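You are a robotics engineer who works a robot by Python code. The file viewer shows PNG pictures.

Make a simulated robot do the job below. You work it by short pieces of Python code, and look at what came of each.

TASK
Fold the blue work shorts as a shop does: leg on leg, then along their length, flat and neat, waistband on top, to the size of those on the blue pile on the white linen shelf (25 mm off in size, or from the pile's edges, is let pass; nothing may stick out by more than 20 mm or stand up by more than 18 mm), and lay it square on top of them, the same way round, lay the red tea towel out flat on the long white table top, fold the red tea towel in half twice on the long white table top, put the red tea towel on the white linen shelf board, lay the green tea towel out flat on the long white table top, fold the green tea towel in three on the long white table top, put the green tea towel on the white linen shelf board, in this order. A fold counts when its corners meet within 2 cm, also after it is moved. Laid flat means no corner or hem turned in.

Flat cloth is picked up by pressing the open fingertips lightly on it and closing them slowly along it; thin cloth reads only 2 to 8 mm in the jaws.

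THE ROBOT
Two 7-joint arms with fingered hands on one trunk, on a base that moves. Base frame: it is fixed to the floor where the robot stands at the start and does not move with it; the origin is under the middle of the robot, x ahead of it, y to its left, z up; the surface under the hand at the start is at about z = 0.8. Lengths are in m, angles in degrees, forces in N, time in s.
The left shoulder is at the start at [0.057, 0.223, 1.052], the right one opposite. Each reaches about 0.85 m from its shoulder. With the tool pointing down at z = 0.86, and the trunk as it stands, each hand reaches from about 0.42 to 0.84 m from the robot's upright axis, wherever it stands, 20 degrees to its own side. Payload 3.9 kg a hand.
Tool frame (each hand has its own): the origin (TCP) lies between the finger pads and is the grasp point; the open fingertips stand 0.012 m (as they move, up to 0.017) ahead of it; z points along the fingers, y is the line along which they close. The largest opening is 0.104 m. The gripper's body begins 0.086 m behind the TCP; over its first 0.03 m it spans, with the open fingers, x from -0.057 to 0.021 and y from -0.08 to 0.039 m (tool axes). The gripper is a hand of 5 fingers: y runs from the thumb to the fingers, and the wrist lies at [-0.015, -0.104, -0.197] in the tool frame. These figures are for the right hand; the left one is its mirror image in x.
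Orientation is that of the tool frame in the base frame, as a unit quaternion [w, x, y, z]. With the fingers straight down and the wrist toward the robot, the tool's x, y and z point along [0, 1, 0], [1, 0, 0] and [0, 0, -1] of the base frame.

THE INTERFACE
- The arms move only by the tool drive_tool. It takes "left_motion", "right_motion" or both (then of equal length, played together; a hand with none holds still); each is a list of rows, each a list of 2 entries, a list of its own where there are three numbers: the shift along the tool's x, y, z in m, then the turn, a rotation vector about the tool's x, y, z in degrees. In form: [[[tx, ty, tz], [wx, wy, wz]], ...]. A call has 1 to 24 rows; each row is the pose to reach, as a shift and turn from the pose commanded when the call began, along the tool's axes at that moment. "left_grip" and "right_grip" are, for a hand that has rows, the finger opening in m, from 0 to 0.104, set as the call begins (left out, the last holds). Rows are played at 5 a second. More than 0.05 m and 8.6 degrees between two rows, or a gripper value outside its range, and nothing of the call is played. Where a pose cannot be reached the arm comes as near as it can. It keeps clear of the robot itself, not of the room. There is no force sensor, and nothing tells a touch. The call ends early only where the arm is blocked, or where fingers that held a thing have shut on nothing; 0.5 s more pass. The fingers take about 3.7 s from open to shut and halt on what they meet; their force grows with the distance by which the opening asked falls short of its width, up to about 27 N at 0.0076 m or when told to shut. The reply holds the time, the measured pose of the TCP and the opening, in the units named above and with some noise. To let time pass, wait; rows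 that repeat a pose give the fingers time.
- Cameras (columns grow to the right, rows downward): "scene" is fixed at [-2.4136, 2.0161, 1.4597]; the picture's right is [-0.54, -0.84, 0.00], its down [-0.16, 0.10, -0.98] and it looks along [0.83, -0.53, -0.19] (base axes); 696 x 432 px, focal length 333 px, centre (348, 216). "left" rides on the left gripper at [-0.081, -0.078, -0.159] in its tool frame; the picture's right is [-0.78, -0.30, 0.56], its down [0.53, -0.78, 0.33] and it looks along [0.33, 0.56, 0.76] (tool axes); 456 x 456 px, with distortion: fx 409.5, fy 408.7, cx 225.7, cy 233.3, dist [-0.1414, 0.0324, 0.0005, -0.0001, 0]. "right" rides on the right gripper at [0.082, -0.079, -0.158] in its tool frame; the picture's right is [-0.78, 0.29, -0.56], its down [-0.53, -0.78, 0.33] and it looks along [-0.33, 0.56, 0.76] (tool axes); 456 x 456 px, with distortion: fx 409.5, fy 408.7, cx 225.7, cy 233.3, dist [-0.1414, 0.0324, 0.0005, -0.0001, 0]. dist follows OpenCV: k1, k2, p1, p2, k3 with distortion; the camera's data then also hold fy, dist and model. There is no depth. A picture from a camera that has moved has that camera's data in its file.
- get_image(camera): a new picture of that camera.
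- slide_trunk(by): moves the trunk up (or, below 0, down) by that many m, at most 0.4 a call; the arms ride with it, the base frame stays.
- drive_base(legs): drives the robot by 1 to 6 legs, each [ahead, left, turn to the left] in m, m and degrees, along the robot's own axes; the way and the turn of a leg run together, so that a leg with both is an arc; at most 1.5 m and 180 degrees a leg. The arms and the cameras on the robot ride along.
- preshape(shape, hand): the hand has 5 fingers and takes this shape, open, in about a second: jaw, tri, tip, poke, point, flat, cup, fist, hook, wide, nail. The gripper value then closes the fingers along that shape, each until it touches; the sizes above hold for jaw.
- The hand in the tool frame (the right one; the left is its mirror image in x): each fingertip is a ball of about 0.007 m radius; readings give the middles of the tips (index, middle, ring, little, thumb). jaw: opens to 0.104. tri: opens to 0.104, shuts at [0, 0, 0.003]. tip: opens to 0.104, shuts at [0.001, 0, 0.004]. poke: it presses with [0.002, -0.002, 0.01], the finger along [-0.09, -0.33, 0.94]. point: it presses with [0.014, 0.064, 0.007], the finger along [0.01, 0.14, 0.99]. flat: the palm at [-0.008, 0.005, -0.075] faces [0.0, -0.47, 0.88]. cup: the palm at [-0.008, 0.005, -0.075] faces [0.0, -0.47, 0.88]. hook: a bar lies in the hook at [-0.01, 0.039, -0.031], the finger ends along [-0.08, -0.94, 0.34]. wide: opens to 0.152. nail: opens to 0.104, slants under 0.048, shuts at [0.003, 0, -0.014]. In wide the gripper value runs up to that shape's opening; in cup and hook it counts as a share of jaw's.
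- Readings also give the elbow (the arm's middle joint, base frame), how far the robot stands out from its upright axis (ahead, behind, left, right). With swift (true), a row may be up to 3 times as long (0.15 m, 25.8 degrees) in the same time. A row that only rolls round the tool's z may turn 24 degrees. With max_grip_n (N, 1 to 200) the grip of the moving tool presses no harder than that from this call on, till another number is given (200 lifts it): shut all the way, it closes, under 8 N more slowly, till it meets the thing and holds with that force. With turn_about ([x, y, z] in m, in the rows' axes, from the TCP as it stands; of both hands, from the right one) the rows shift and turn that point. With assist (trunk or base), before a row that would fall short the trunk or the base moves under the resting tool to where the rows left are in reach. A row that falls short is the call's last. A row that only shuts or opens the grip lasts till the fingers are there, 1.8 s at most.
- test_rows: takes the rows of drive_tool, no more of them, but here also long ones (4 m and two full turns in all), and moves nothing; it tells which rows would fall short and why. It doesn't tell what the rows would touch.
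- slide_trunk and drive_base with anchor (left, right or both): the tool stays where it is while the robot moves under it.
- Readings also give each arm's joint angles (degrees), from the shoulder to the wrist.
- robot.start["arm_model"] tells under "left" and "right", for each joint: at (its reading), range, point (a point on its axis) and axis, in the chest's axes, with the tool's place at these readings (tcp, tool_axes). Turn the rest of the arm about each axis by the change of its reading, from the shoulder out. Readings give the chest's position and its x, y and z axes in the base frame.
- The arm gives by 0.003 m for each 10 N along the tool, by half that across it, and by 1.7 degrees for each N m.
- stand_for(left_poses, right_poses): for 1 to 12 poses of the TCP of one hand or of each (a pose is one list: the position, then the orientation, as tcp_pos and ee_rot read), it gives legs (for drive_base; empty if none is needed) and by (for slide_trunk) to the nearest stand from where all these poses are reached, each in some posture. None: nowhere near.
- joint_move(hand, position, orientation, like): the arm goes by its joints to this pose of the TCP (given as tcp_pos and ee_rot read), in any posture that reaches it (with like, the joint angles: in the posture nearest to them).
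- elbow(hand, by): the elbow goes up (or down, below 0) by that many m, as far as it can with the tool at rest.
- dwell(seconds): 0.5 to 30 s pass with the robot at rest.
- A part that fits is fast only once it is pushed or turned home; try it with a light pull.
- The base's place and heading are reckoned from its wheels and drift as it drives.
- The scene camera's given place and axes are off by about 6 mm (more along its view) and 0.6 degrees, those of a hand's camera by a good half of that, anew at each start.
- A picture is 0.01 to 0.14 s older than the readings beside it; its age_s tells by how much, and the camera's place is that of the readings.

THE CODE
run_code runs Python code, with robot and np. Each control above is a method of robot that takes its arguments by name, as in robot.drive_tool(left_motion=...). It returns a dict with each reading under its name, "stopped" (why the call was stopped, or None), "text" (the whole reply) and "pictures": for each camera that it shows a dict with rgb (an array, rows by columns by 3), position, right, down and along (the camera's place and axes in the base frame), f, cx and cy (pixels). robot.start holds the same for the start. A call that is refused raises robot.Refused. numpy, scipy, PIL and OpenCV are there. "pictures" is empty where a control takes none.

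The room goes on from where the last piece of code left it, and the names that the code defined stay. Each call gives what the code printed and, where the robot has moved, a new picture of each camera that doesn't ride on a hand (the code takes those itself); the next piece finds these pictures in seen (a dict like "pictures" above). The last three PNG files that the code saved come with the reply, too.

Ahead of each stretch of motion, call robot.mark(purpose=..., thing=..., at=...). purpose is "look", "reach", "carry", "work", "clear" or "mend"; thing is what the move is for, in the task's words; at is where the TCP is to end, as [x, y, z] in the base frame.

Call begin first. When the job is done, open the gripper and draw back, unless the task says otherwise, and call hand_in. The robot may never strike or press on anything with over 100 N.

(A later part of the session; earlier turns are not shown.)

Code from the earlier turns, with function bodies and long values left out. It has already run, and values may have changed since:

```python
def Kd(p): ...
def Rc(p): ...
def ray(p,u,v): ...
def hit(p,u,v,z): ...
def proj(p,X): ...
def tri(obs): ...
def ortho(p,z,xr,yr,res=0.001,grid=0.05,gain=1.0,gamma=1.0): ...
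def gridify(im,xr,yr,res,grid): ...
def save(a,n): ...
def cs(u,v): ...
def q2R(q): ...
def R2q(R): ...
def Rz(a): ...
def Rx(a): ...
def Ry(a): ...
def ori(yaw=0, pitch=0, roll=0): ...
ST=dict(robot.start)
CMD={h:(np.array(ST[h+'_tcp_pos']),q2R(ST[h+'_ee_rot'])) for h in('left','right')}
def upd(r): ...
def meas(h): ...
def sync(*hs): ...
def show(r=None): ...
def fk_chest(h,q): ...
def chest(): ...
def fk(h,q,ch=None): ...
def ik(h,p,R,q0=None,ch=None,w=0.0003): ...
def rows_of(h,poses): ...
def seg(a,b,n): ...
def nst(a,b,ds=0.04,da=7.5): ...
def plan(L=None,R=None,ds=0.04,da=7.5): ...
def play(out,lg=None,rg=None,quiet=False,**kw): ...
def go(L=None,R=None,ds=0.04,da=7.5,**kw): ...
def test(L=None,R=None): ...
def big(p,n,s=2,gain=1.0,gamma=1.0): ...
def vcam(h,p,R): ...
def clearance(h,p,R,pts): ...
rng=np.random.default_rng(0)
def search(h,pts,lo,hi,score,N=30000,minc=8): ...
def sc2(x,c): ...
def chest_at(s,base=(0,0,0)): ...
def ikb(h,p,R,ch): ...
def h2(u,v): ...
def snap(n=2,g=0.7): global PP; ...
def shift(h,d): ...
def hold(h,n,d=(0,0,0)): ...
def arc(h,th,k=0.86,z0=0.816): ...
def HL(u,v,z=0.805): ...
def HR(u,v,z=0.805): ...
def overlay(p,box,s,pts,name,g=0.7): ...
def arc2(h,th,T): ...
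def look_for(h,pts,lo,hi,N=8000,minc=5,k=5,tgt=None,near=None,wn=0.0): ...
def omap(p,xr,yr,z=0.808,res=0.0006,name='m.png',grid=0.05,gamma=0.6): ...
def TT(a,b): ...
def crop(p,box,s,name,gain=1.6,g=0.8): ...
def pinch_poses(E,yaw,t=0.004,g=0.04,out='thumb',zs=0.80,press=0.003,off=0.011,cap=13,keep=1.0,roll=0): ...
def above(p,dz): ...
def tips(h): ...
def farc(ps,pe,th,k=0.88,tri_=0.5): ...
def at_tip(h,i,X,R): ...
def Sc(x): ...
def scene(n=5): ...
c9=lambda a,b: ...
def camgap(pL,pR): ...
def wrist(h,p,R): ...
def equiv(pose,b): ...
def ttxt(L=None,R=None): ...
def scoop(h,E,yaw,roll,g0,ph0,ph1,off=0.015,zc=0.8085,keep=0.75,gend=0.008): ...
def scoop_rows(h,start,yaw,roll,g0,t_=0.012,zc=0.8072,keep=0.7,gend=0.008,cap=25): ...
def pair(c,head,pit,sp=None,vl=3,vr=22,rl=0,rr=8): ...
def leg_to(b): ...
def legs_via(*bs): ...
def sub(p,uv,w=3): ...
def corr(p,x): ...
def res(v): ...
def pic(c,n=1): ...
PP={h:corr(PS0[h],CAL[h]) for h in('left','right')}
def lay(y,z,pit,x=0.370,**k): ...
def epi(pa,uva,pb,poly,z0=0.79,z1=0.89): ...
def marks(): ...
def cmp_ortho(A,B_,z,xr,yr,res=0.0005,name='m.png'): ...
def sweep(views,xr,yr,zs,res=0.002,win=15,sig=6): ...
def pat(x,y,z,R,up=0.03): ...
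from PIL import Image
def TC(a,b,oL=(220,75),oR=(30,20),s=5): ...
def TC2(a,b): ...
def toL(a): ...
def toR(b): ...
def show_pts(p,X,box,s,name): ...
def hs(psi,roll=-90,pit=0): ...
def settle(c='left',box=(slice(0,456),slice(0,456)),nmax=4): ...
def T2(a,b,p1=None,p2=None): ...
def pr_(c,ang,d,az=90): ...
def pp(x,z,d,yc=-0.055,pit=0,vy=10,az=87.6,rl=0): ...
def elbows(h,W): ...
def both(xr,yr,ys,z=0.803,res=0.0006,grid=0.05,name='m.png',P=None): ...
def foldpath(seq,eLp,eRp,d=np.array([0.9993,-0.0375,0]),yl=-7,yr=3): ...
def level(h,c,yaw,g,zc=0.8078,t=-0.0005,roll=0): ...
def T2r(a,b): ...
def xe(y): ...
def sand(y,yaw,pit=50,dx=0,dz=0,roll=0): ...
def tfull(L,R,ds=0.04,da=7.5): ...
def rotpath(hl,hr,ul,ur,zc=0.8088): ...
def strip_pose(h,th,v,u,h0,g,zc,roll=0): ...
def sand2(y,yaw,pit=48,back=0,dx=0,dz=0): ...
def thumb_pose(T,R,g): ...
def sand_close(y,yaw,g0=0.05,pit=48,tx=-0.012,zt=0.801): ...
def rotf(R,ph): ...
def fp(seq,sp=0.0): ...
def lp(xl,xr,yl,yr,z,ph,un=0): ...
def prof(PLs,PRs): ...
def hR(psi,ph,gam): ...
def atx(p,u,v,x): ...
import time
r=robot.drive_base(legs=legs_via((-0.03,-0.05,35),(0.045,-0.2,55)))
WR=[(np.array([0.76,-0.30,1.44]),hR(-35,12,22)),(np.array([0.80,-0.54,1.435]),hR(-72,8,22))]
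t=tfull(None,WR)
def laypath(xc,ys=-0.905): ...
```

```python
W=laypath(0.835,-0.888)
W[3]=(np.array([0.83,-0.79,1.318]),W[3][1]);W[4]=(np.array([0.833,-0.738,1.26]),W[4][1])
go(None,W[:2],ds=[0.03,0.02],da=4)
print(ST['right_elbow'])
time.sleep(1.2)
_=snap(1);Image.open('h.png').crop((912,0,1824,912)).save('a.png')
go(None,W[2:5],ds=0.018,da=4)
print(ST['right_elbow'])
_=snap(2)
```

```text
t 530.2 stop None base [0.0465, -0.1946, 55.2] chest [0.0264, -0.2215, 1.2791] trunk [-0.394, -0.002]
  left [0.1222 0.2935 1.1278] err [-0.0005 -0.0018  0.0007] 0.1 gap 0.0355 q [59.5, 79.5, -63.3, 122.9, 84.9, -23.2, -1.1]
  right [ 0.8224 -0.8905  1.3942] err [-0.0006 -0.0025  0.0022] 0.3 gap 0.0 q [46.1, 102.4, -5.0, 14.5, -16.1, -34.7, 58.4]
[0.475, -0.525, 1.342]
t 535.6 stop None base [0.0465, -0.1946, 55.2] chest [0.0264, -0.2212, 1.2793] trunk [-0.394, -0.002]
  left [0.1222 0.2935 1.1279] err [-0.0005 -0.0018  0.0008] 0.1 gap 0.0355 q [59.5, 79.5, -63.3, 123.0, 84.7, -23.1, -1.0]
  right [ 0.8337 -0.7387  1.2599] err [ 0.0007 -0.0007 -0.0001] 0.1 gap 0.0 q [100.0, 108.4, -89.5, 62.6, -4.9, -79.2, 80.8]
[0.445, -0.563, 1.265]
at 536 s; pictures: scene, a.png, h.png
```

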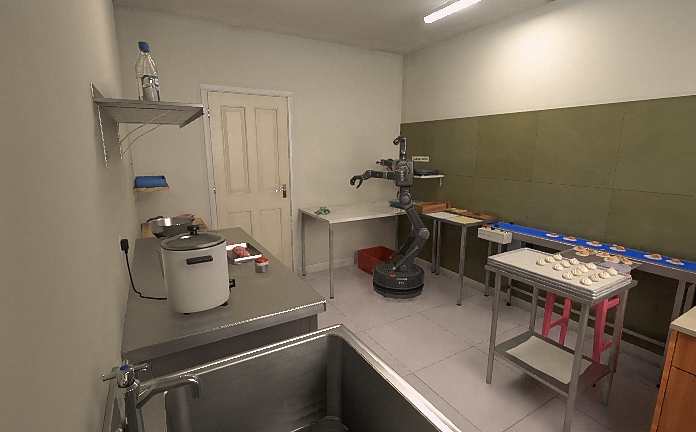

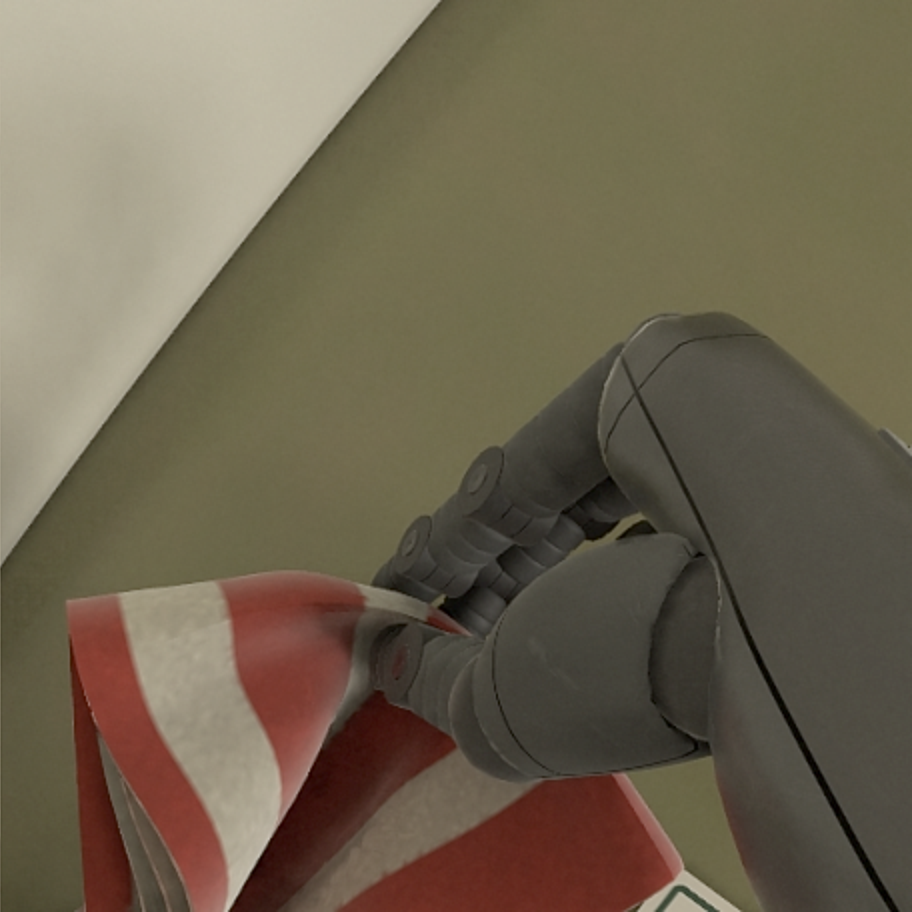

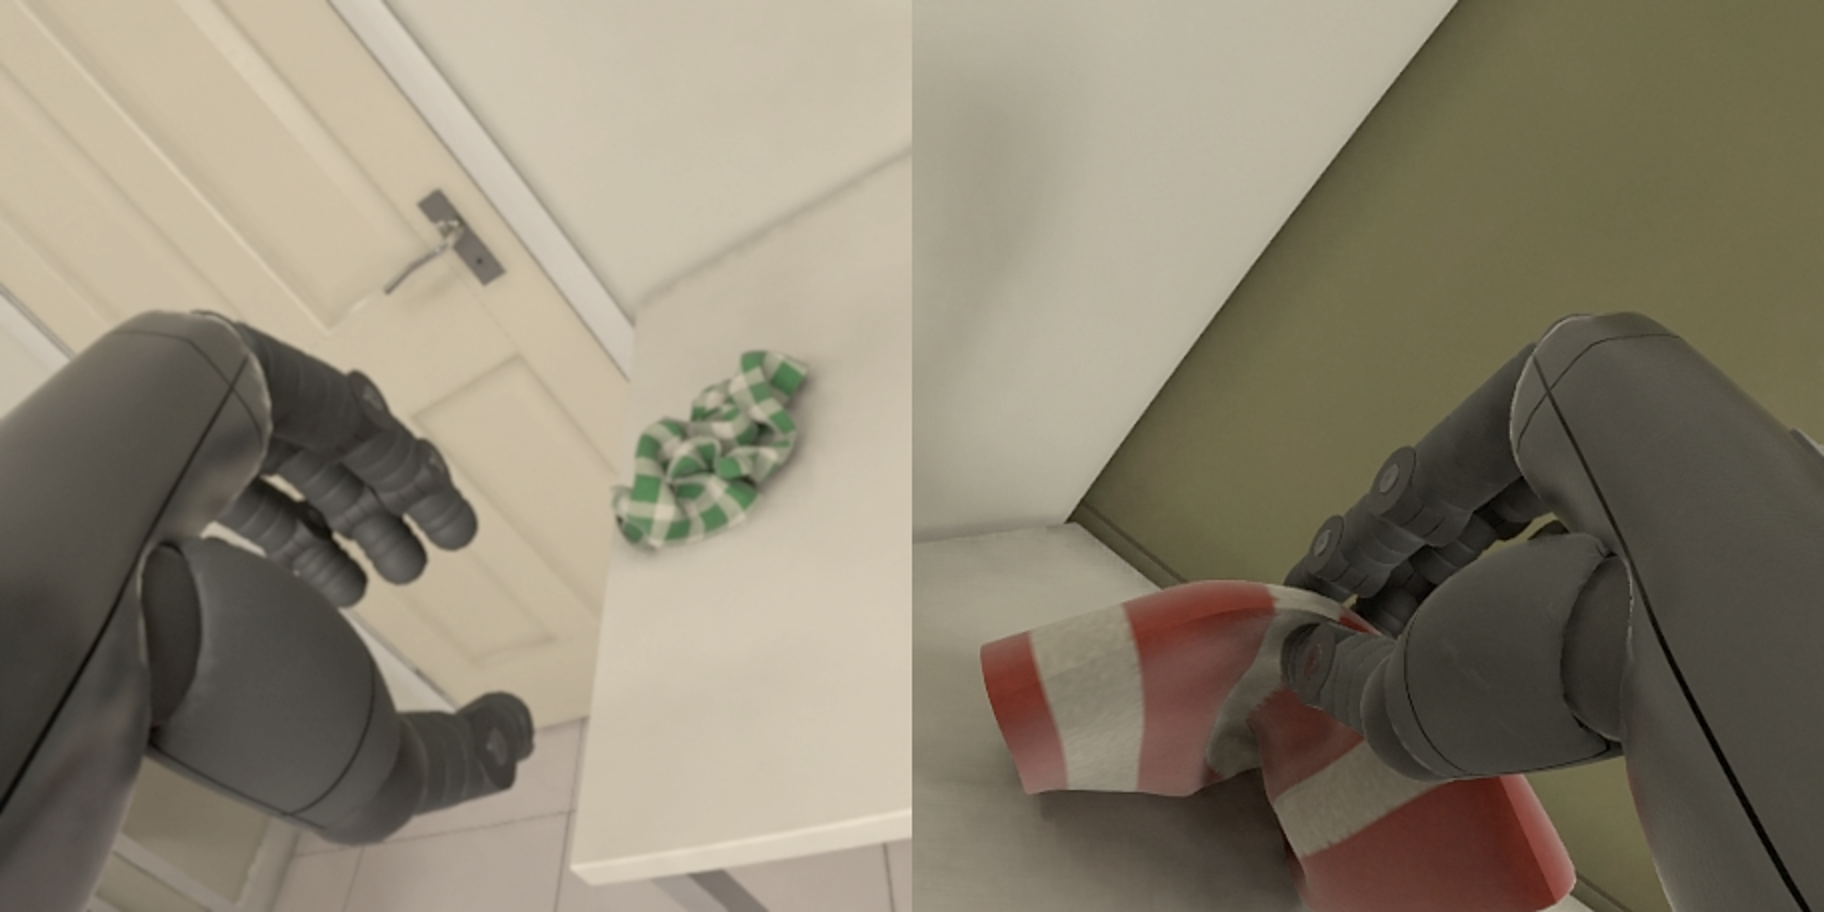

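```python
W2=[(np.array([0.835,-0.705,1.215]),hR(-92.4,0,22)),(np.array([0.836,-0.685,1.186]),hR(-92.4,2,22))]
go(None,W2,ds=0.014,da=4)
print(ST['right_elbow'])
_=snap(2)
```

```text
t 537.6 stop None base [0.0466, -0.1946, 55.1] chest [0.0262, -0.2209, 1.2793] trunk [-0.394, -0.002]
  left [0.1222 0.2937 1.1278] err [-0.0005 -0.0016  0.0007] 0.1 gap 0.0355 q [59.5, 79.5, -63.3, 123.0, 84.7, -23.2, -1.0]
  right [ 0.836  -0.6854  1.1869] err [ 0.     -0.0004  0.0009] 0.4 gap 0.0 q [100.8, 106.5, -101.8, 67.7, 4.0, -86.8, 92.7]
[0.453, -0.555, 1.262]
at 538 s; pictures: scene, h.png
```

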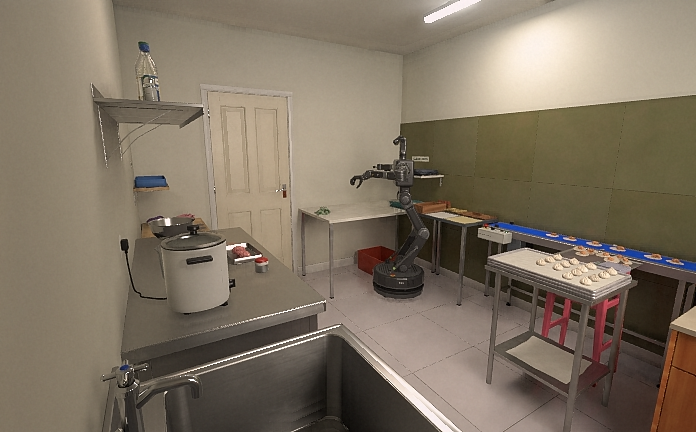

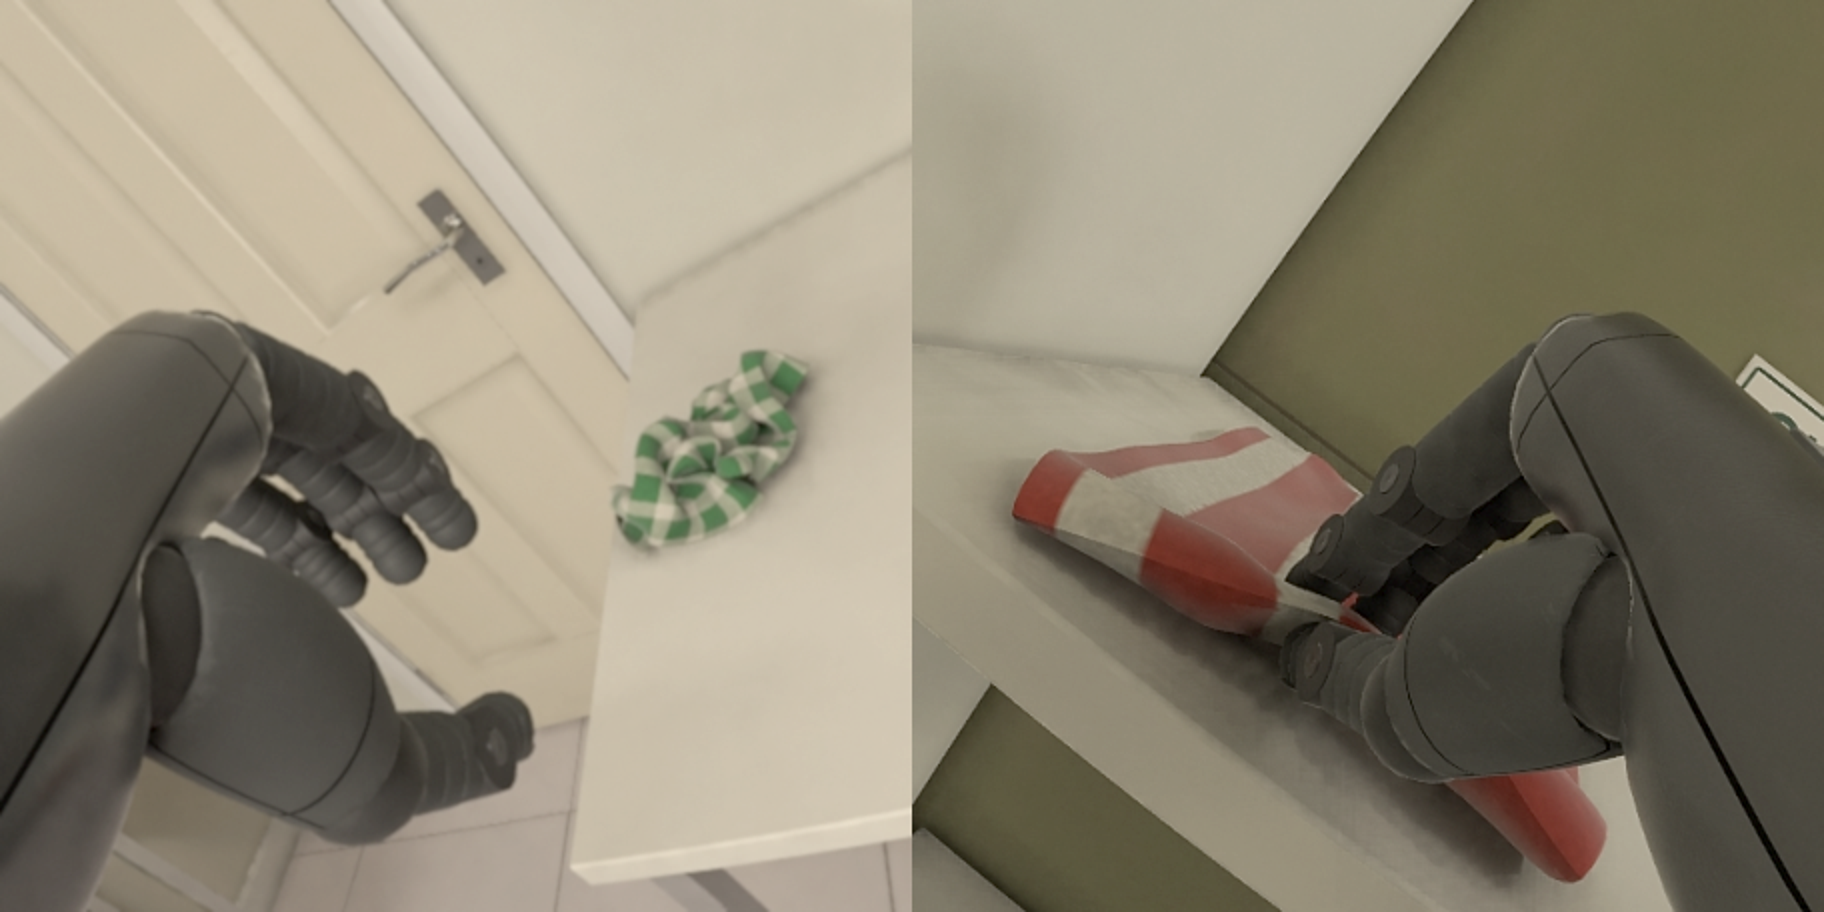

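```python
pts=np.array([[x,y,1.17] for x in (0.75,0.835,0.92) for y in (-0.66,-0.78,-0.91)])
res=look_for('right',pts,[0.62,-0.75,1.27,-100,0,-25],[0.85,-0.5,1.42,-40,40,25],4000,8,8)
print(res)
```

```text
0.592 [0.773, -0.601, 1.368, -89.0, 6.0, 12.0] 9 [  93.   74.   -4.   56.  -39. -113.   47.] [ 0.82 -0.5   1.53]
0.526 [0.651, -0.554, 1.419, -70.0, 0.0, 11.0] 26 [  49.  134.  -24.   84.   76. -113.   83.] [ 0.67 -0.46  1.59]
0.513 [0.715, -0.536, 1.393, -97.0, 3.0, 24.0] 21 [  36.  128.  -24.   82.   69. -113.  118.] [ 0.74 -0.45  1.57]
0.504 [0.685, -0.566, 1.407, -57.0, 1.0, -10.0] 11 [  35.  128.  -20.   69.   70. -113.   56.] [ 0.73 -0.44  1.55]
0.476 [0.731, -0.513, 1.395, -72.0, 2.0, -5.0] 15 [  15.  126.  -11.   59.   76. -113.   75.] [ 0.8  -0.4   1.54]
0.475 [0.719, -0.505, 1.386, -76.0, 3.0, 5.0] 12 [  28.  126.  -17.   74.   74. -113.   91.] [ 0.76 -0.4   1.55]
0.471 [0.8, -0.615, 1.339, -60.0, 11.0, -14.0] 9 [ 110.   81.  -43.   45.  -16. -105.   27.] [ 0.85 -0.47  1.45]
0.469 [0.697, -0.52, 1.415, -69.0, 4.0, -8.0] 18 [  19.  132.  -18.   66.   80. -113.   73.] [ 0.76 -0.4   1.55]
150
[(array([ 0.773, -0.601,  1.368]), array([[ 0.97761934,  0.0173568 ,  0.20966443],
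       [ 0.03880041, -0.99437042, -0.09860013],
       [ 0.20677273,  0.10452846, -0.97278921]])), (array([ 0.651, -0.554,  1.419]), array([[ 0.92242782,  0.34202014,  0.1793018 ],
       [ 0.33573627, -0.93969262,  0.06526052],
       [ 0.190809  ,  0.        , -0.98162718]])), (array([ 0.715, -0.536,  1.393]), array([[ 0.90933026, -0.12170233,  0.39787816],
       [-0.0902049 , -0.9911859 , -0.09702362],
       [ 0.40617922,  0.05233596, -0.91229348]])), (array([ 0.685, -0.566,  1.407]), array([[ 0.82757985,  0.54455608, -0.13627276],
       [ 0.53382309, -0.83854283, -0.10899003],
       [-0.17362173,  0.01745241, -0.98465776]])), (array([ 0.731, -0.513,  1.395]), array([[ 0.94837739,  0.30882875, -0.07214654],
       [ 0.30494827, -0.95047716, -0.0599977 ],
       [-0.08710265,  0.0348995 , -0.99558784]])), (array([ 0.719, -0.505,  1.386]), array([[ 0.96549996,  0.24159035,  0.09717988],
       [ 0.2454272 , -0.96896597, -0.02950323],
       [ 0.0870363 ,  0.05233596, -0.99482945]])), (array([ 0.8  , -0.615,  1.339]), array([[ 0.86338119,  0.49081359, -0.11693993],
       [ 0.44517137, -0.85011408, -0.28129789],
       [-0.23747711,  0.190809  , -0.95246866]])), (array([ 0.697, -0.52 ,  1.415]), array([[ 0.927974  ,  0.35749498, -0.10517408],
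       [ 0.34581693, -0.93130627, -0.11436468],
       [-0.13883408,  0.06975647, -0.98785583]]))]
at 538 s; pictures: none, as the robot has not moved
```

```python
robot.mark(purpose='clear',thing='red tea towel',at=[0.78,-0.59,1.345])
R0=CMD['right'];hd=np.array([np.cos(np.radians(-70)),np.sin(np.radians(-70)),0])
V=(np.array([0.78,-0.585,1.345]),ori(-78,12,0));print(clearance('right',*V,pts))
rows=[(R0[0]+[0,0,0.0005*i],R0[1]) for i in range(1,6)]
a=(R0[0]-hd*0.055+[0,0,0.008],R0[1]);b=(R0[0]-hd*0.085+[0,0,0.07],ori(-72,34,0))
rows+=seg(rows[-1],a,4)+seg(a,b,3)+seg(b,V,5)
t=robot.test_rows(right_motion=rows_of('right',rows))['text'].split('\n')[0];print(t)
if t.startswith('every'):
    play({'right':rows},rg=0.026)
    print(ST['right_elbow'])
    _=snap(3)
    omap(PP['right'],(0.68,1.0),(-1.0,-0.6),z=1.167,res=0.0004,grid=0.02)
```

```text
0.0
every row is in reach
t 544.6 stop None base [0.0465, -0.1946, 55.2] chest [0.0262, -0.2204, 1.2786] trunk [-0.394, -0.002]
  left [0.1224 0.294  1.1278] err [-0.0003 -0.0013  0.0007] 0.1 gap 0.0355 q [59.6, 79.4, -63.2, 123.0, 84.7, -23.3, -0.9]
  right [ 0.7806 -0.5842  1.3451] err [0.0006 0.0008 0.0001] 0.2 gap 0.026 q [13.5, 125.3, -29.1, 57.0, 75.8, -95.6, 83.1]
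[0.442, -0.49, 1.459]
at 545 s; pictures: scene, h.png, m.png
```

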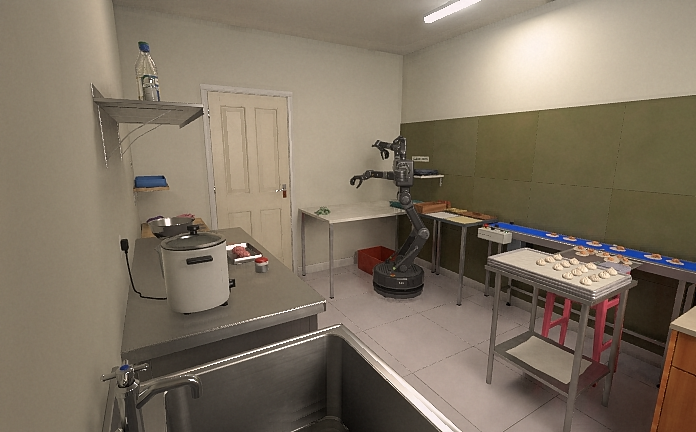

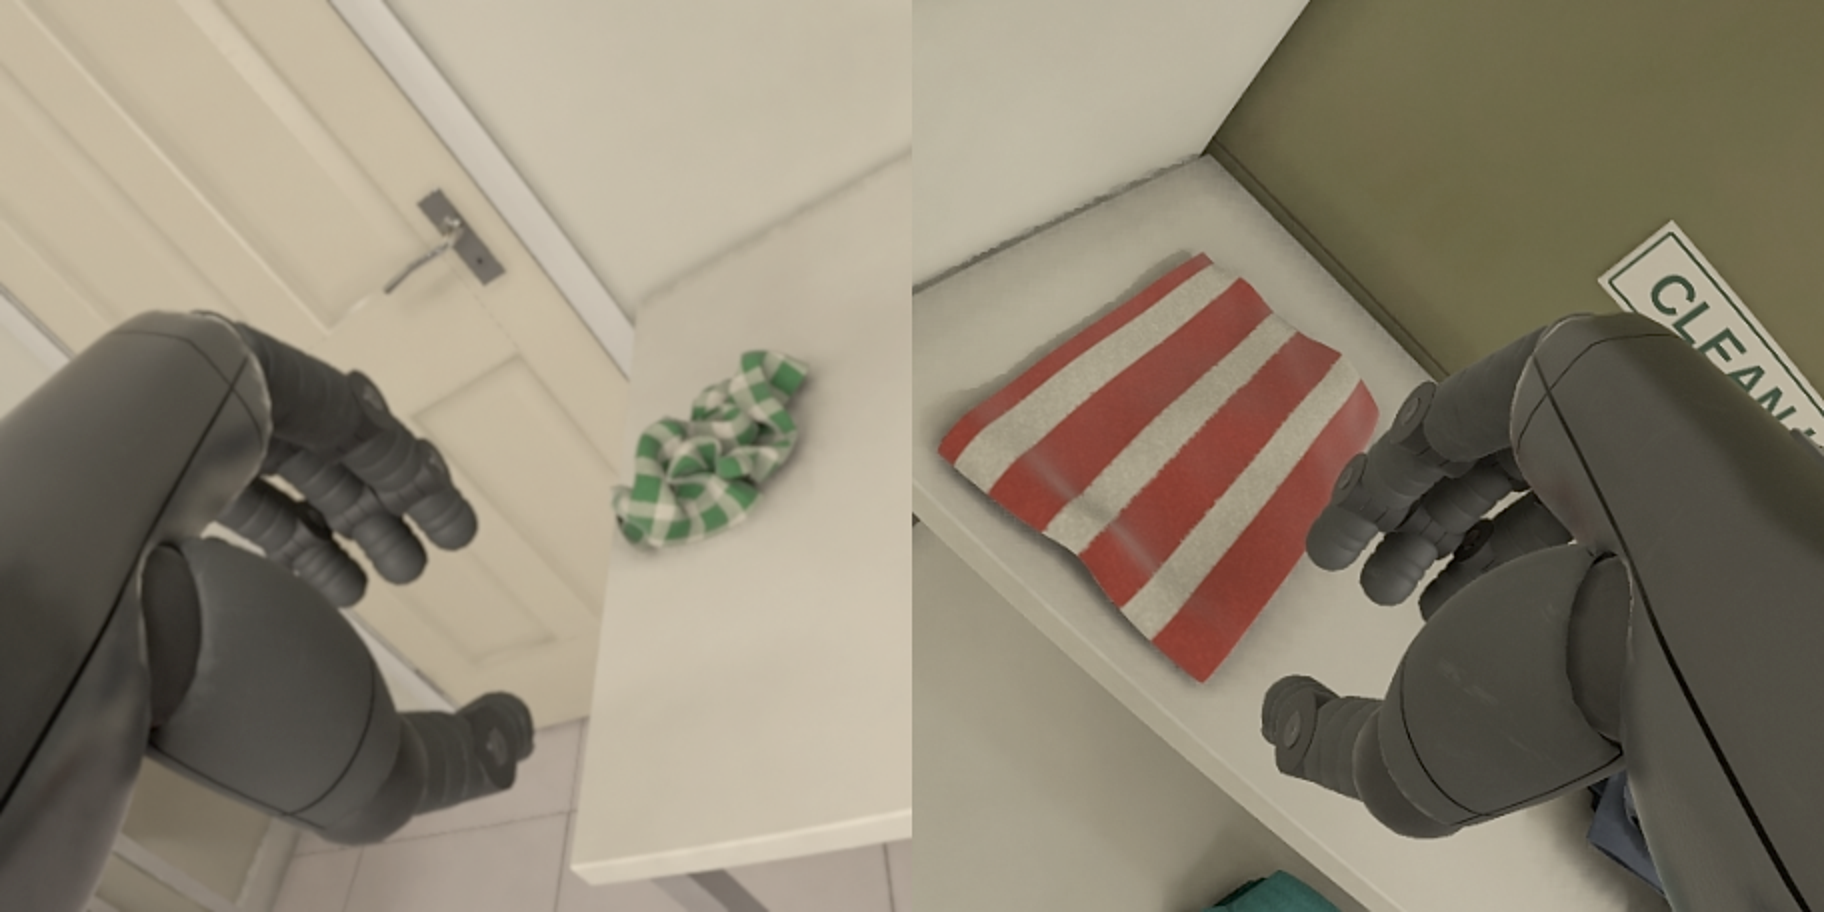

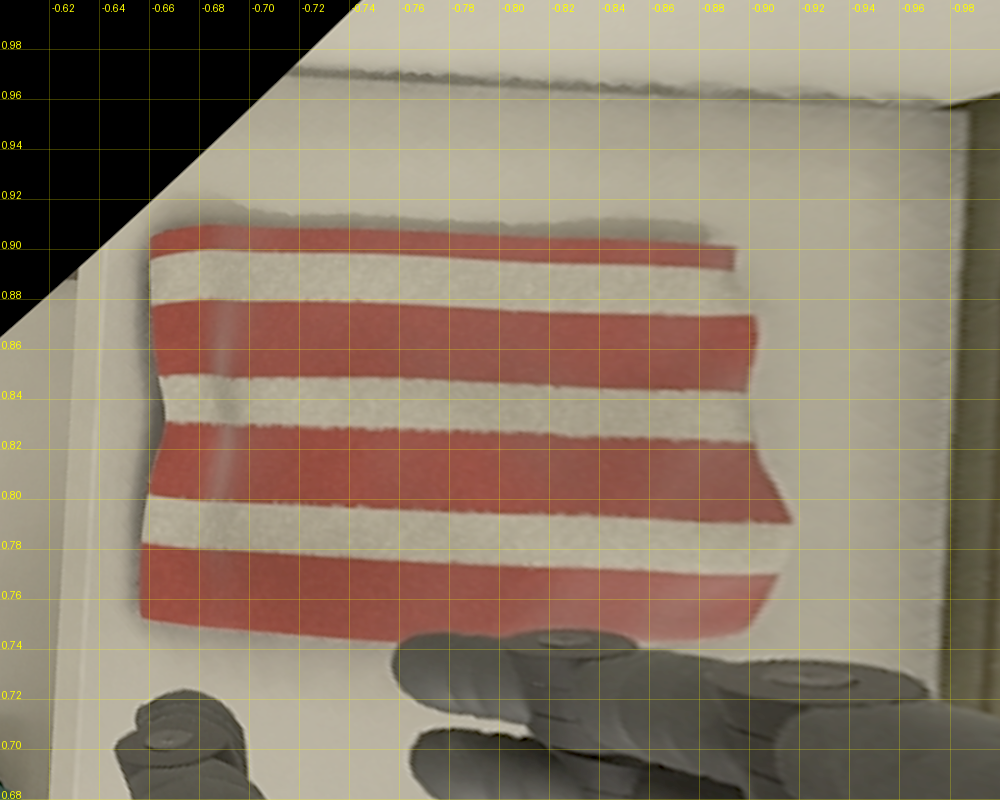

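```python
p=pic('right',8);PV1=p
crop(p,(0,110,250,350),6,'c.png',gain=1.7,g=0.7)
```

```text
at 545 s; pictures: c.png
```

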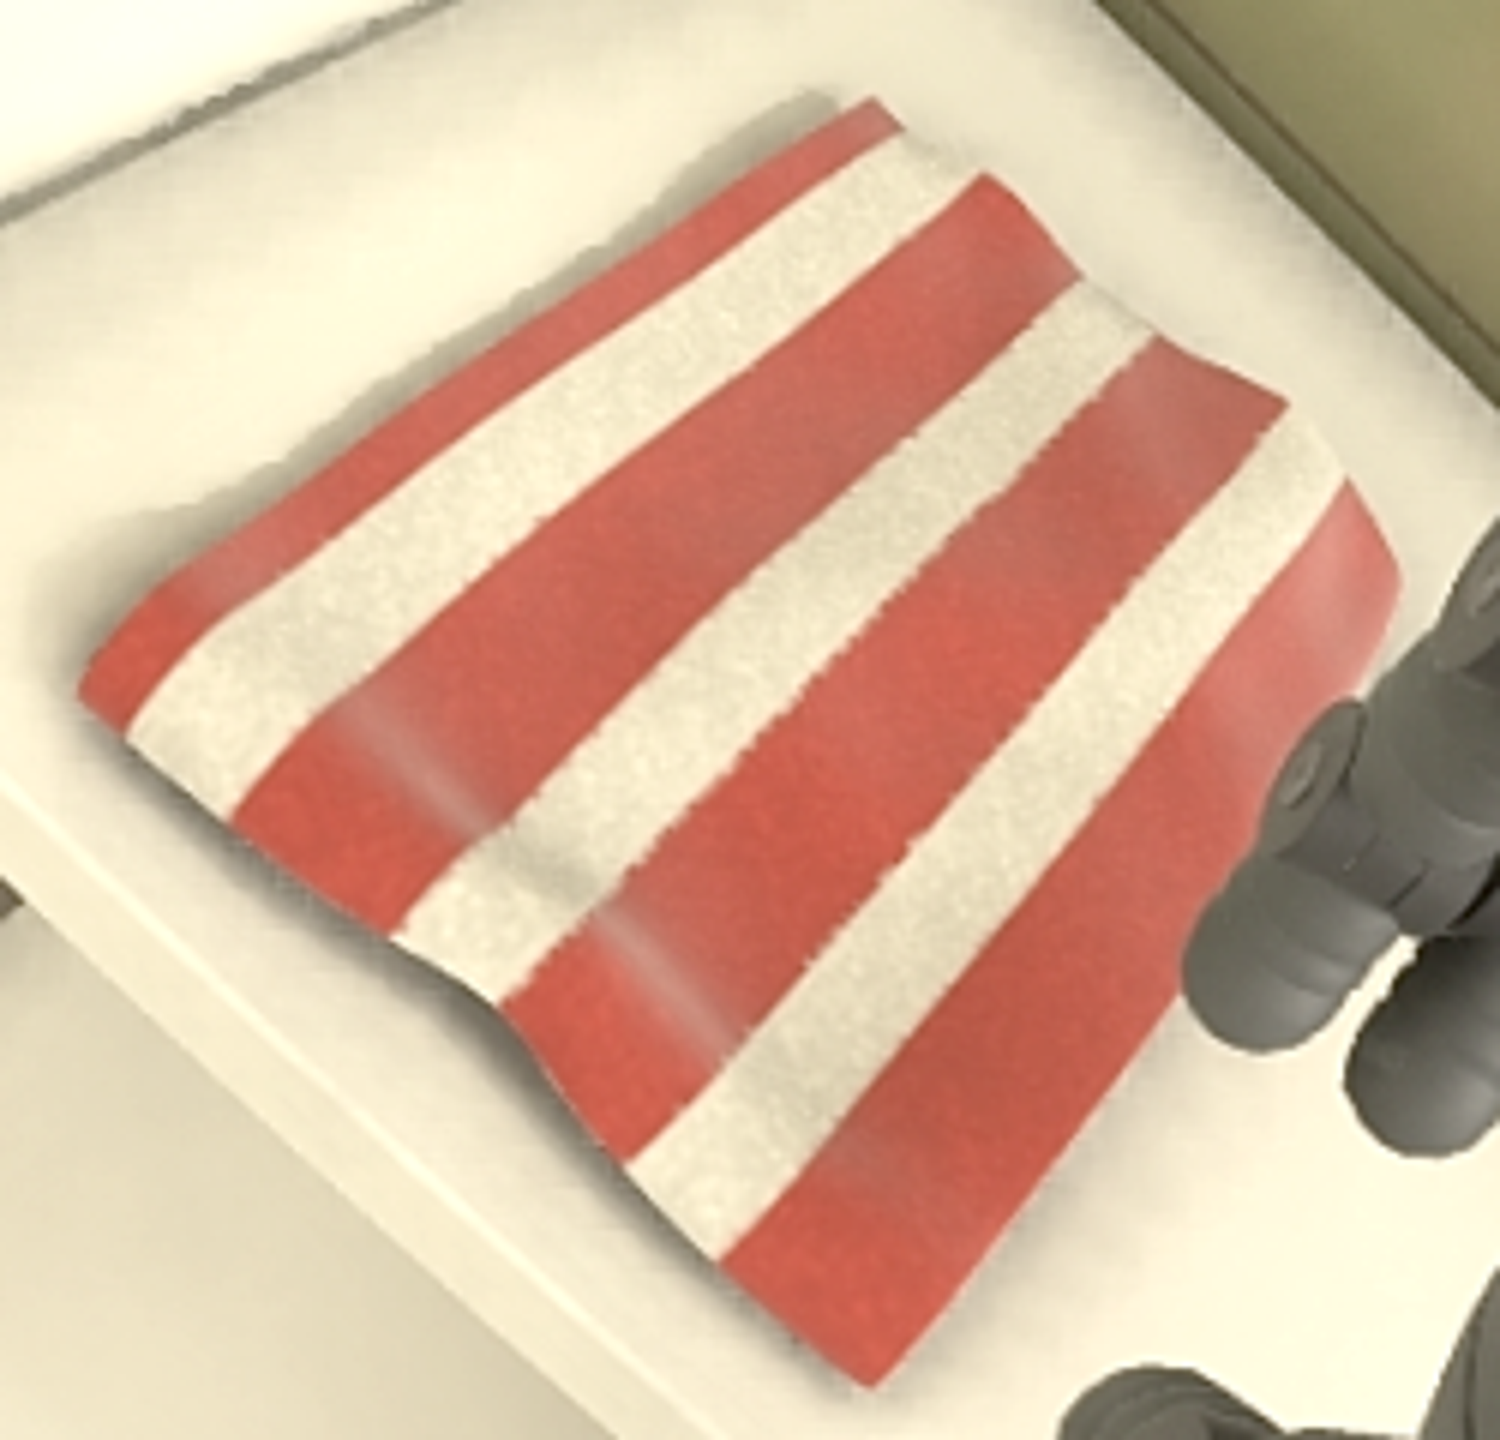

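```python
HP=[((0,0,0.003),0.012),((0,0.025,0.003),0.012),((0,-0.025,0.003),0.012),((-0.03,0.025,0),0.014),((-0.045,0.025,-0.015),0.014),((-0.015,0.05,-0.05),0.03),((-0.04,0.04,-0.06),0.025),((0.005,-0.045,-0.06),0.025),((-0.015,0,-0.10),0.045),((-0.015,-0.05,-0.14),0.05),((0.082,-0.079,-0.165),0.035),((-0.015,-0.104,-0.197),0.055)]
def boxd(p,lo,hi): return np.linalg.norm(np.maximum(np.maximum(np.array(lo)-p,p-np.array(hi)),0))
def envd(p):
    return min(boxd(p,(0.17,-1.1,1.13),(1.0,-0.615-0.04*(p[0]-0.18)/0.8,1.161)),boxd(p,(0.21,-1.0,1.16),(0.565,-0.635,1.228)),boxd(p,(0.74,-0.91,1.16),(0.915,-0.655,1.19)),0.975+0.04*(p[1]+0.8)-p[0],p[1]+0.965+0.04*(p[0]-0.6))
def handclear(p,R,h='right'):
    m=np.array([1 if h=='right' else -1,1,1])
    return min(envd(p+R@(np.array(c)*m))-r for c,r in HP)
def armclear(h,q):
    J=fk(h,q)[2];pts_=[J[3]+(J[5]-J[3])*t for t in np.linspace(0,1,5)]+[J[1]+(J[3]-J[1])*t for t in (0.5,0.75)]
    return min(envd(x) for x in pts_)-0.055
def search(pts,score,lo,hi,N=6000,k=5):
    res=[]
    for i in range(N):
        x=rng.uniform(lo,hi);R=ori(*x[3:])
        if clearance('right',x[:3],R,pts)>8 and handclear(x[:3],R)>0.02:
            res.append((score(vcam('right',x[:3],R)['position']),x))
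    res.sort(key=lambda t:-t[0]);out=[]
    for s,x in res[:150]:
        x=np.r_[x[:3].round(3),x[3:].round(0)];pose=(x[:3],ori(*x[3:]))
        q,e,ea=ik('right',*pose)
        if e<0.001 and ea<0.4 and q[3]>18:
            ac=armclear('right',q)
            if ac>0.02:
                print(round(s,3),x.tolist(),q,'cam',vcam('right',*pose)['position'].round(3),round(ac,3));out.append(pose)
                if len(out)>=k:break
    return out
T=np.array([0.75,-0.87,1.17])
def sc(c):
    d=c-T;n=np.linalg.norm(d);return (-d[0]/n)-1.2*d[2]/n-0.5*n
o1=search(np.array([[0.745,-0.90,1.165],[0.745,-0.80,1.165],[0.80,-0.89,1.185]]),sc,[0.5,-0.85,1.2,-80,20,-40],[0.75,-0.5,1.36,0,75,40])
T=np.array([0.90,-0.87,1.17])
def sc(c):
    d=c-T;n=np.linalg.norm(d);return 3*(d[0]/n)-0.8*d[2]/n-0.3*n
o2=search(np.array([[0.90,-0.90,1.165],[0.91,-0.78,1.165],[0.86,-0.89,1.185]]),sc,[0.7,-0.7,1.17,-120,20,-30],[0.93,-0.4,1.36,-50,70,30])
```

```text
0.112 [0.501, -0.681, 1.282, -15.0, 45.0, -34.0] [166. 145. -55. 141.  21. -93. -30.] cam [ 0.43  -0.5    1.286] 0.056
0.072 [0.646, -0.606, 1.227, -13.0, 63.0, -35.0] [  17.  138.  -91.  132.    1. -100.  147.] cam [ 0.575 -0.427  1.193] 0.114
0.04 [0.644, -0.598, 1.205, -29.0, 64.0, -26.0] [  12.  132.  -82.  131.   15. -106.  150.] cam [ 0.6  -0.41  1.18] 0.137
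0.024 [0.652, -0.668, 1.22, -31.0, 62.0, -31.0] [ 18. 135. -89. 122.  16. -95. 144.] cam [ 0.628 -0.476  1.193] 0.097
0.007 [0.671, -0.605, 1.207, -15.0, 51.0, -40.0] [ 19. 137. -82. 127.  14. -90. 130.] cam [ 0.615 -0.419  1.188] 0.131
0.005 [0.903, -0.586, 1.2, -59.0, 62.0, -15.0] [-58. 111.  -1.  45.  42. -84. 112.] cam [ 0.928 -0.393  1.191] 0.117
0.0 [0.888, -0.597, 1.188, -89.0, 59.0, 13.0] [-62. 112.   0.  42.  51. -87. 125.] cam [ 0.93  -0.408  1.209] 0.112
-0.048 [0.823, -0.538, 1.22, -79.0, 55.0, -22.0] [ -64.  122.   -4.   37.   72. -103.   99.] cam [ 0.93  -0.375  1.221] 0.099
-0.053 [0.843, -0.524, 1.189, -96.0, 47.0, 3.0] [-63. 122.  -2.  37.  78. -99. 115.] cam [ 0.935 -0.36   1.241] 0.099
-0.058 [0.863, -0.494, 1.17, -84.0, 37.0, -3.0] [-59. 123.  -2.  40.  82. -91. 109.] cam [ 0.937 -0.33   1.245] 0.104
at 545 s; pictures: none, as the robot has not moved
```

```python
robot.mark(purpose='look',thing='red tea towel',at=[0.895,-0.585,1.225])
V=(np.array([0.895,-0.585,1.225]),ori(-61,54,-12))
print(handclear(*V),clearance('right',*V,np.array([[0.90,-0.90,1.165],[0.91,-0.78,1.165]])))
t=tfull(None,[V]);print(t)
if t.startswith('every'):
    go(None,[V],ds=0.035,da=7)
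    print(ST['right_elbow'])
    p=pic('right',8);PV2=p
    uv=proj(p,np.array([[0.88,-0.82,1.17]]))[0];u,v=int(uv[0]),int(uv[1])
    save(p['rgb'],'a.png') if False else None
    crop(p,(u-75,v-60,u+75,v+60),10,'c.png',gain=1.6,g=0.7)
```

```text
0.04050214209291339 57.72249
every row is in reach
t 546.7 stop None base [0.0466, -0.1946, 55.1] chest [0.0265, -0.2202, 1.2794] trunk [-0.394, -0.002]
  left [0.1224 0.2945 1.1275] err [-0.0003 -0.0008  0.0004] 0.2 gap 0.0355 q [59.5, 79.5, -63.3, 122.9, 84.8, -23.1, -1.1]
  right [ 0.8949 -0.5844  1.2254] err [-0.0001  0.0006  0.0004] 0.1 gap 0.026 q [-35.2, 112.8, -16.0, 52.6, 46.4, -82.2, 107.9]
[0.531, -0.416, 1.369]
at 547 s; pictures: scene, c.png
```

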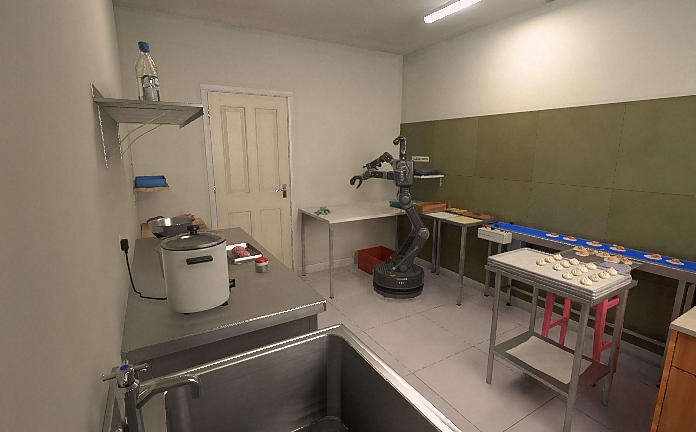

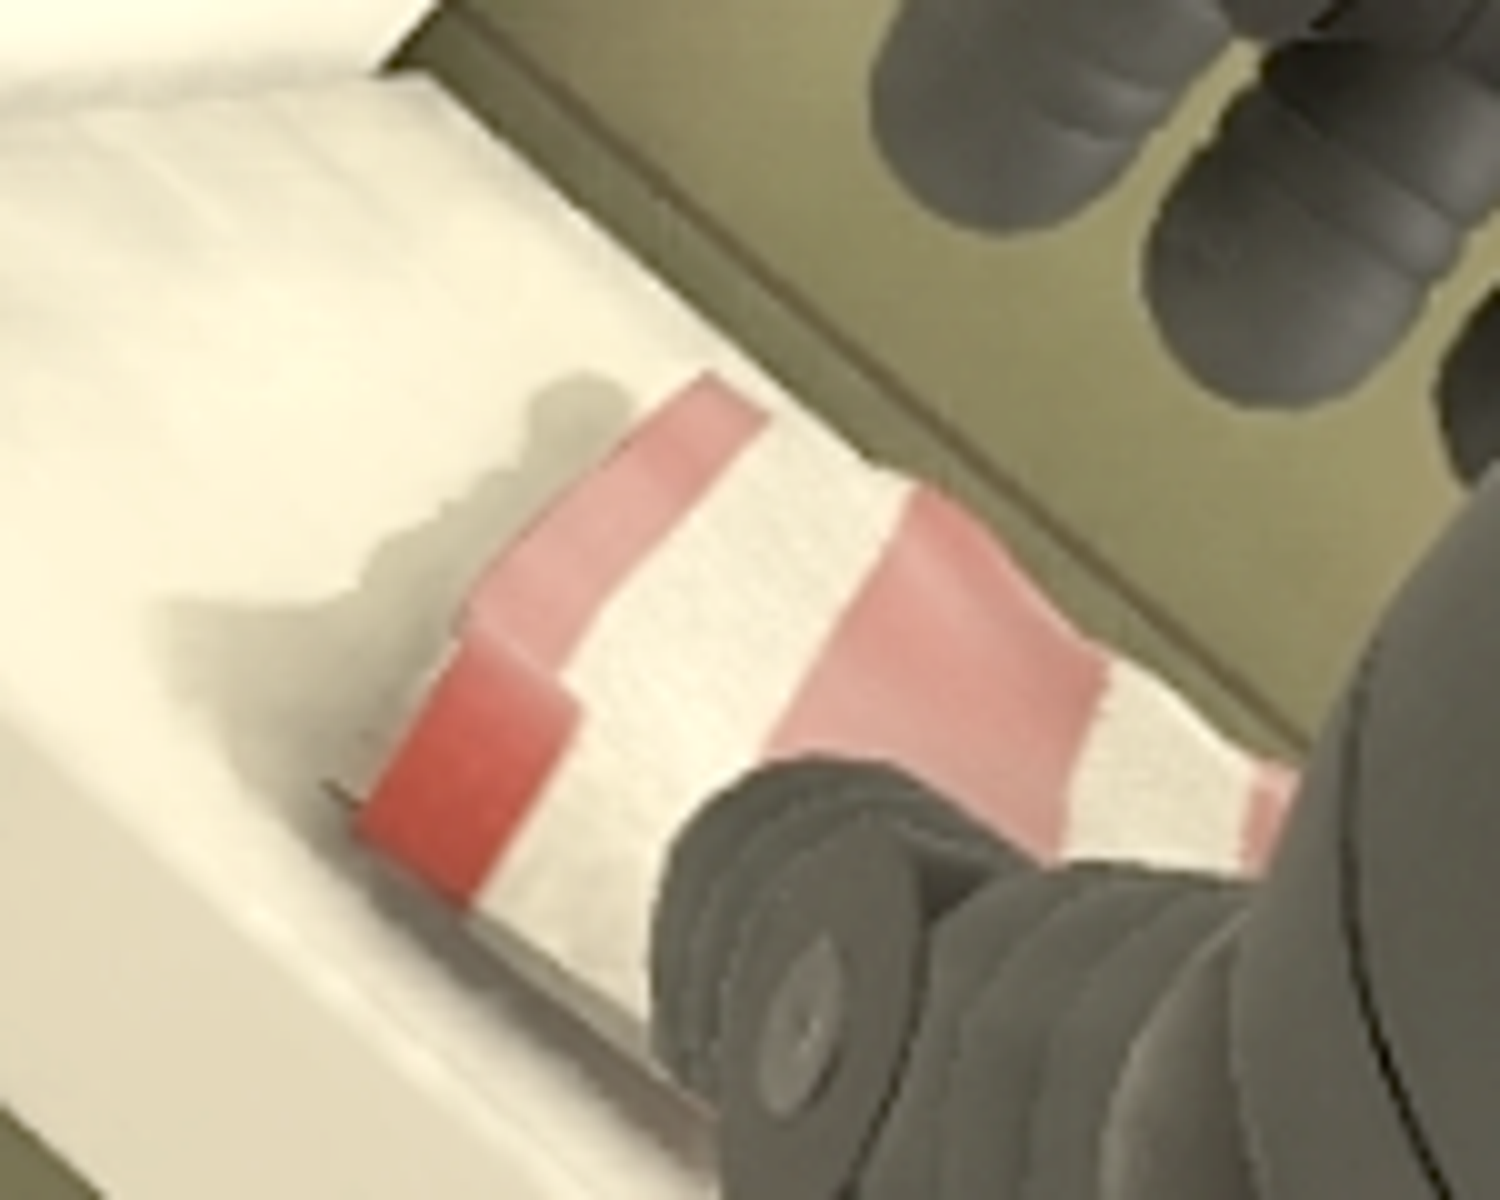

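```python
ox,oy=u-75,v-60
for a,b in [((874,97),(710,372)),((906,130),(772,415)),((986,172),(920,482)),((1084,278),(1112,660)),((1158,334),(1258,765))]:
    X,e=tri([(PV1,a[0]/6-0.42,110+a[1]/6-0.42),(PV2,ox+b[0]/10-0.45,oy+b[1]/10-0.45)]);print(X.round(4),e)
print(PV2['position'])
V=(np.array([0.635,-0.605,1.265]),ori(-22,50,-28))
print(handclear(*V),clearance('right',*V,np.array([[0.745,-0.90,1.165],[0.745,-0.80,1.165],[0.80,-0.89,1.185]])),vcam('right',*V)['position'])
W=seg(CMD['right'],V,6);q=None
for w in W:
    q,e,ea=ik('right',*w,q0=q);print(q,e,round(armclear('right',q),3),round(handclear(*w),3))
print(tfull(None,[V]))
```

```text
[ 0.8988 -0.881   1.1766] [0.0002, 0.0002]
[ 0.8896 -0.8789  1.1777] [0.0002, 0.0002]
[ 0.8714 -0.8796  1.183 ] [0.0001, 0.0001]
[ 0.8415 -0.8763  1.1824] [0.0008, 0.0008]
[ 0.8215 -0.876   1.1845] [0.0021, 0.0021]
[ 0.9122525 -0.3944439  1.2451246]
0.05582803573039484 50.14109 [ 0.57144282 -0.42067827  1.26880604]
[-16. 121. -41.  74.  48. -81. 118.] 0.0 0.183 0.064
[ -7. 129. -53.  91.  46. -80. 125.] 0.0 0.2 0.065
[ -1. 136. -61. 104.  41. -78. 131.] 0.0 0.187 0.063
[  4. 142. -68. 116.  35. -76. 136.] 0.0 0.165 0.069
[ 27. 145. -76. 126.  22. -82. 123.] 0.0 0.151 0.075
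[132. 145. -90. 135.  -7. -87.  31.] 0.0019 -0.016 0.056
every row is in reach
at 547 s; pictures: scene
```

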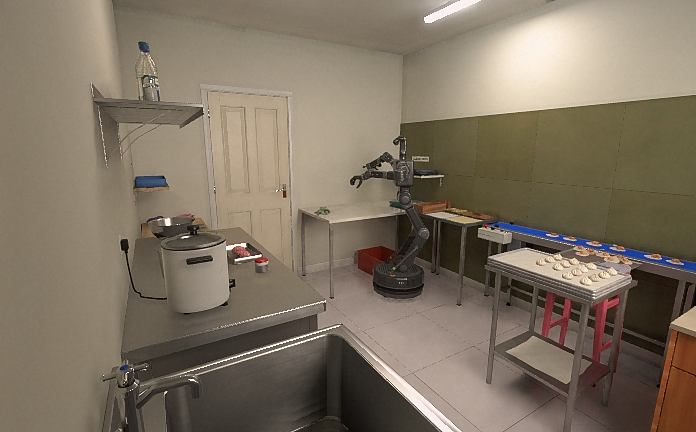

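```python
ZS=1.161
nS=np.array([np.cos(np.radians(-92.4)),np.sin(np.radians(-92.4)),0]);ES=np.array([0.829,-0.641,ZS])
RS=hR(-92.4,0,22)
def fing_pose(F,R,g): return (np.array(F)-R@np.array([-0.003,g/2+0.007,0.0035]),R)
g=0.10
F0=ES+nS*0.059+[0,0,0.0082];F1=ES+nS*0.012+[0,0,0.0082]
A=fing_pose(F0+[0,0,0.035],RS,g);Bp=fing_pose(F0+[0,0,0.006],RS,g);C=fing_pose(F0,RS,g);D=fing_pose(F1,RS,g)
pre=(A[0]-nS*0.055+[0,0,0.008],RS)
print('thumb',[(p[0]+RS@np.array([0,-0.058,0.002])).round(3) for p in (pre,A,C,D)])
t=ttxt(None,[pre,A,C,D]);print(t[:200])
robot.mark(purpose='mend',thing='red tea towel',at=D[0].round(3).tolist())
if t.startswith('every'):
    play({'right':seg(CMD['right'],pre,12)},rg=g,max_grip_n=27)
    print(tips('right'))
    _=snap(2)
```

```text
thumb [array([ 0.805, -0.57 ,  1.128]), array([ 0.803, -0.625,  1.12 ]), array([ 0.803, -0.625,  1.085]), array([ 0.805, -0.578,  1.085])]
every row is in reach
t 549.6 stop None base [0.0465, -0.1946, 55.2] chest [0.0264, -0.2204, 1.2793] trunk [-0.394, -0.002]
  left [0.1225 0.294  1.1277] err [-0.0002 -0.0013  0.0006] 0.1 gap 0.0355 q [59.5, 79.4, -63.3, 123.0, 84.6, -23.2, -0.9]
  right [ 0.8181 -0.6051  1.1724] err [0.0001 0.0005 0.0002] 0.2 gap 0.0958 q [-5.1, 115.8, -47.3, 79.6, 48.2, -85.1, 128.9]
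[[ 0.8375 -0.641   1.2128]
 [ 0.8217 -0.6475  1.2116]
 [ 0.8042 -0.6509  1.2149]
 [ 0.7853 -0.6413  1.2246]
 [ 0.8054 -0.5701  1.1285]]
at 550 s; pictures: scene, h.png
```

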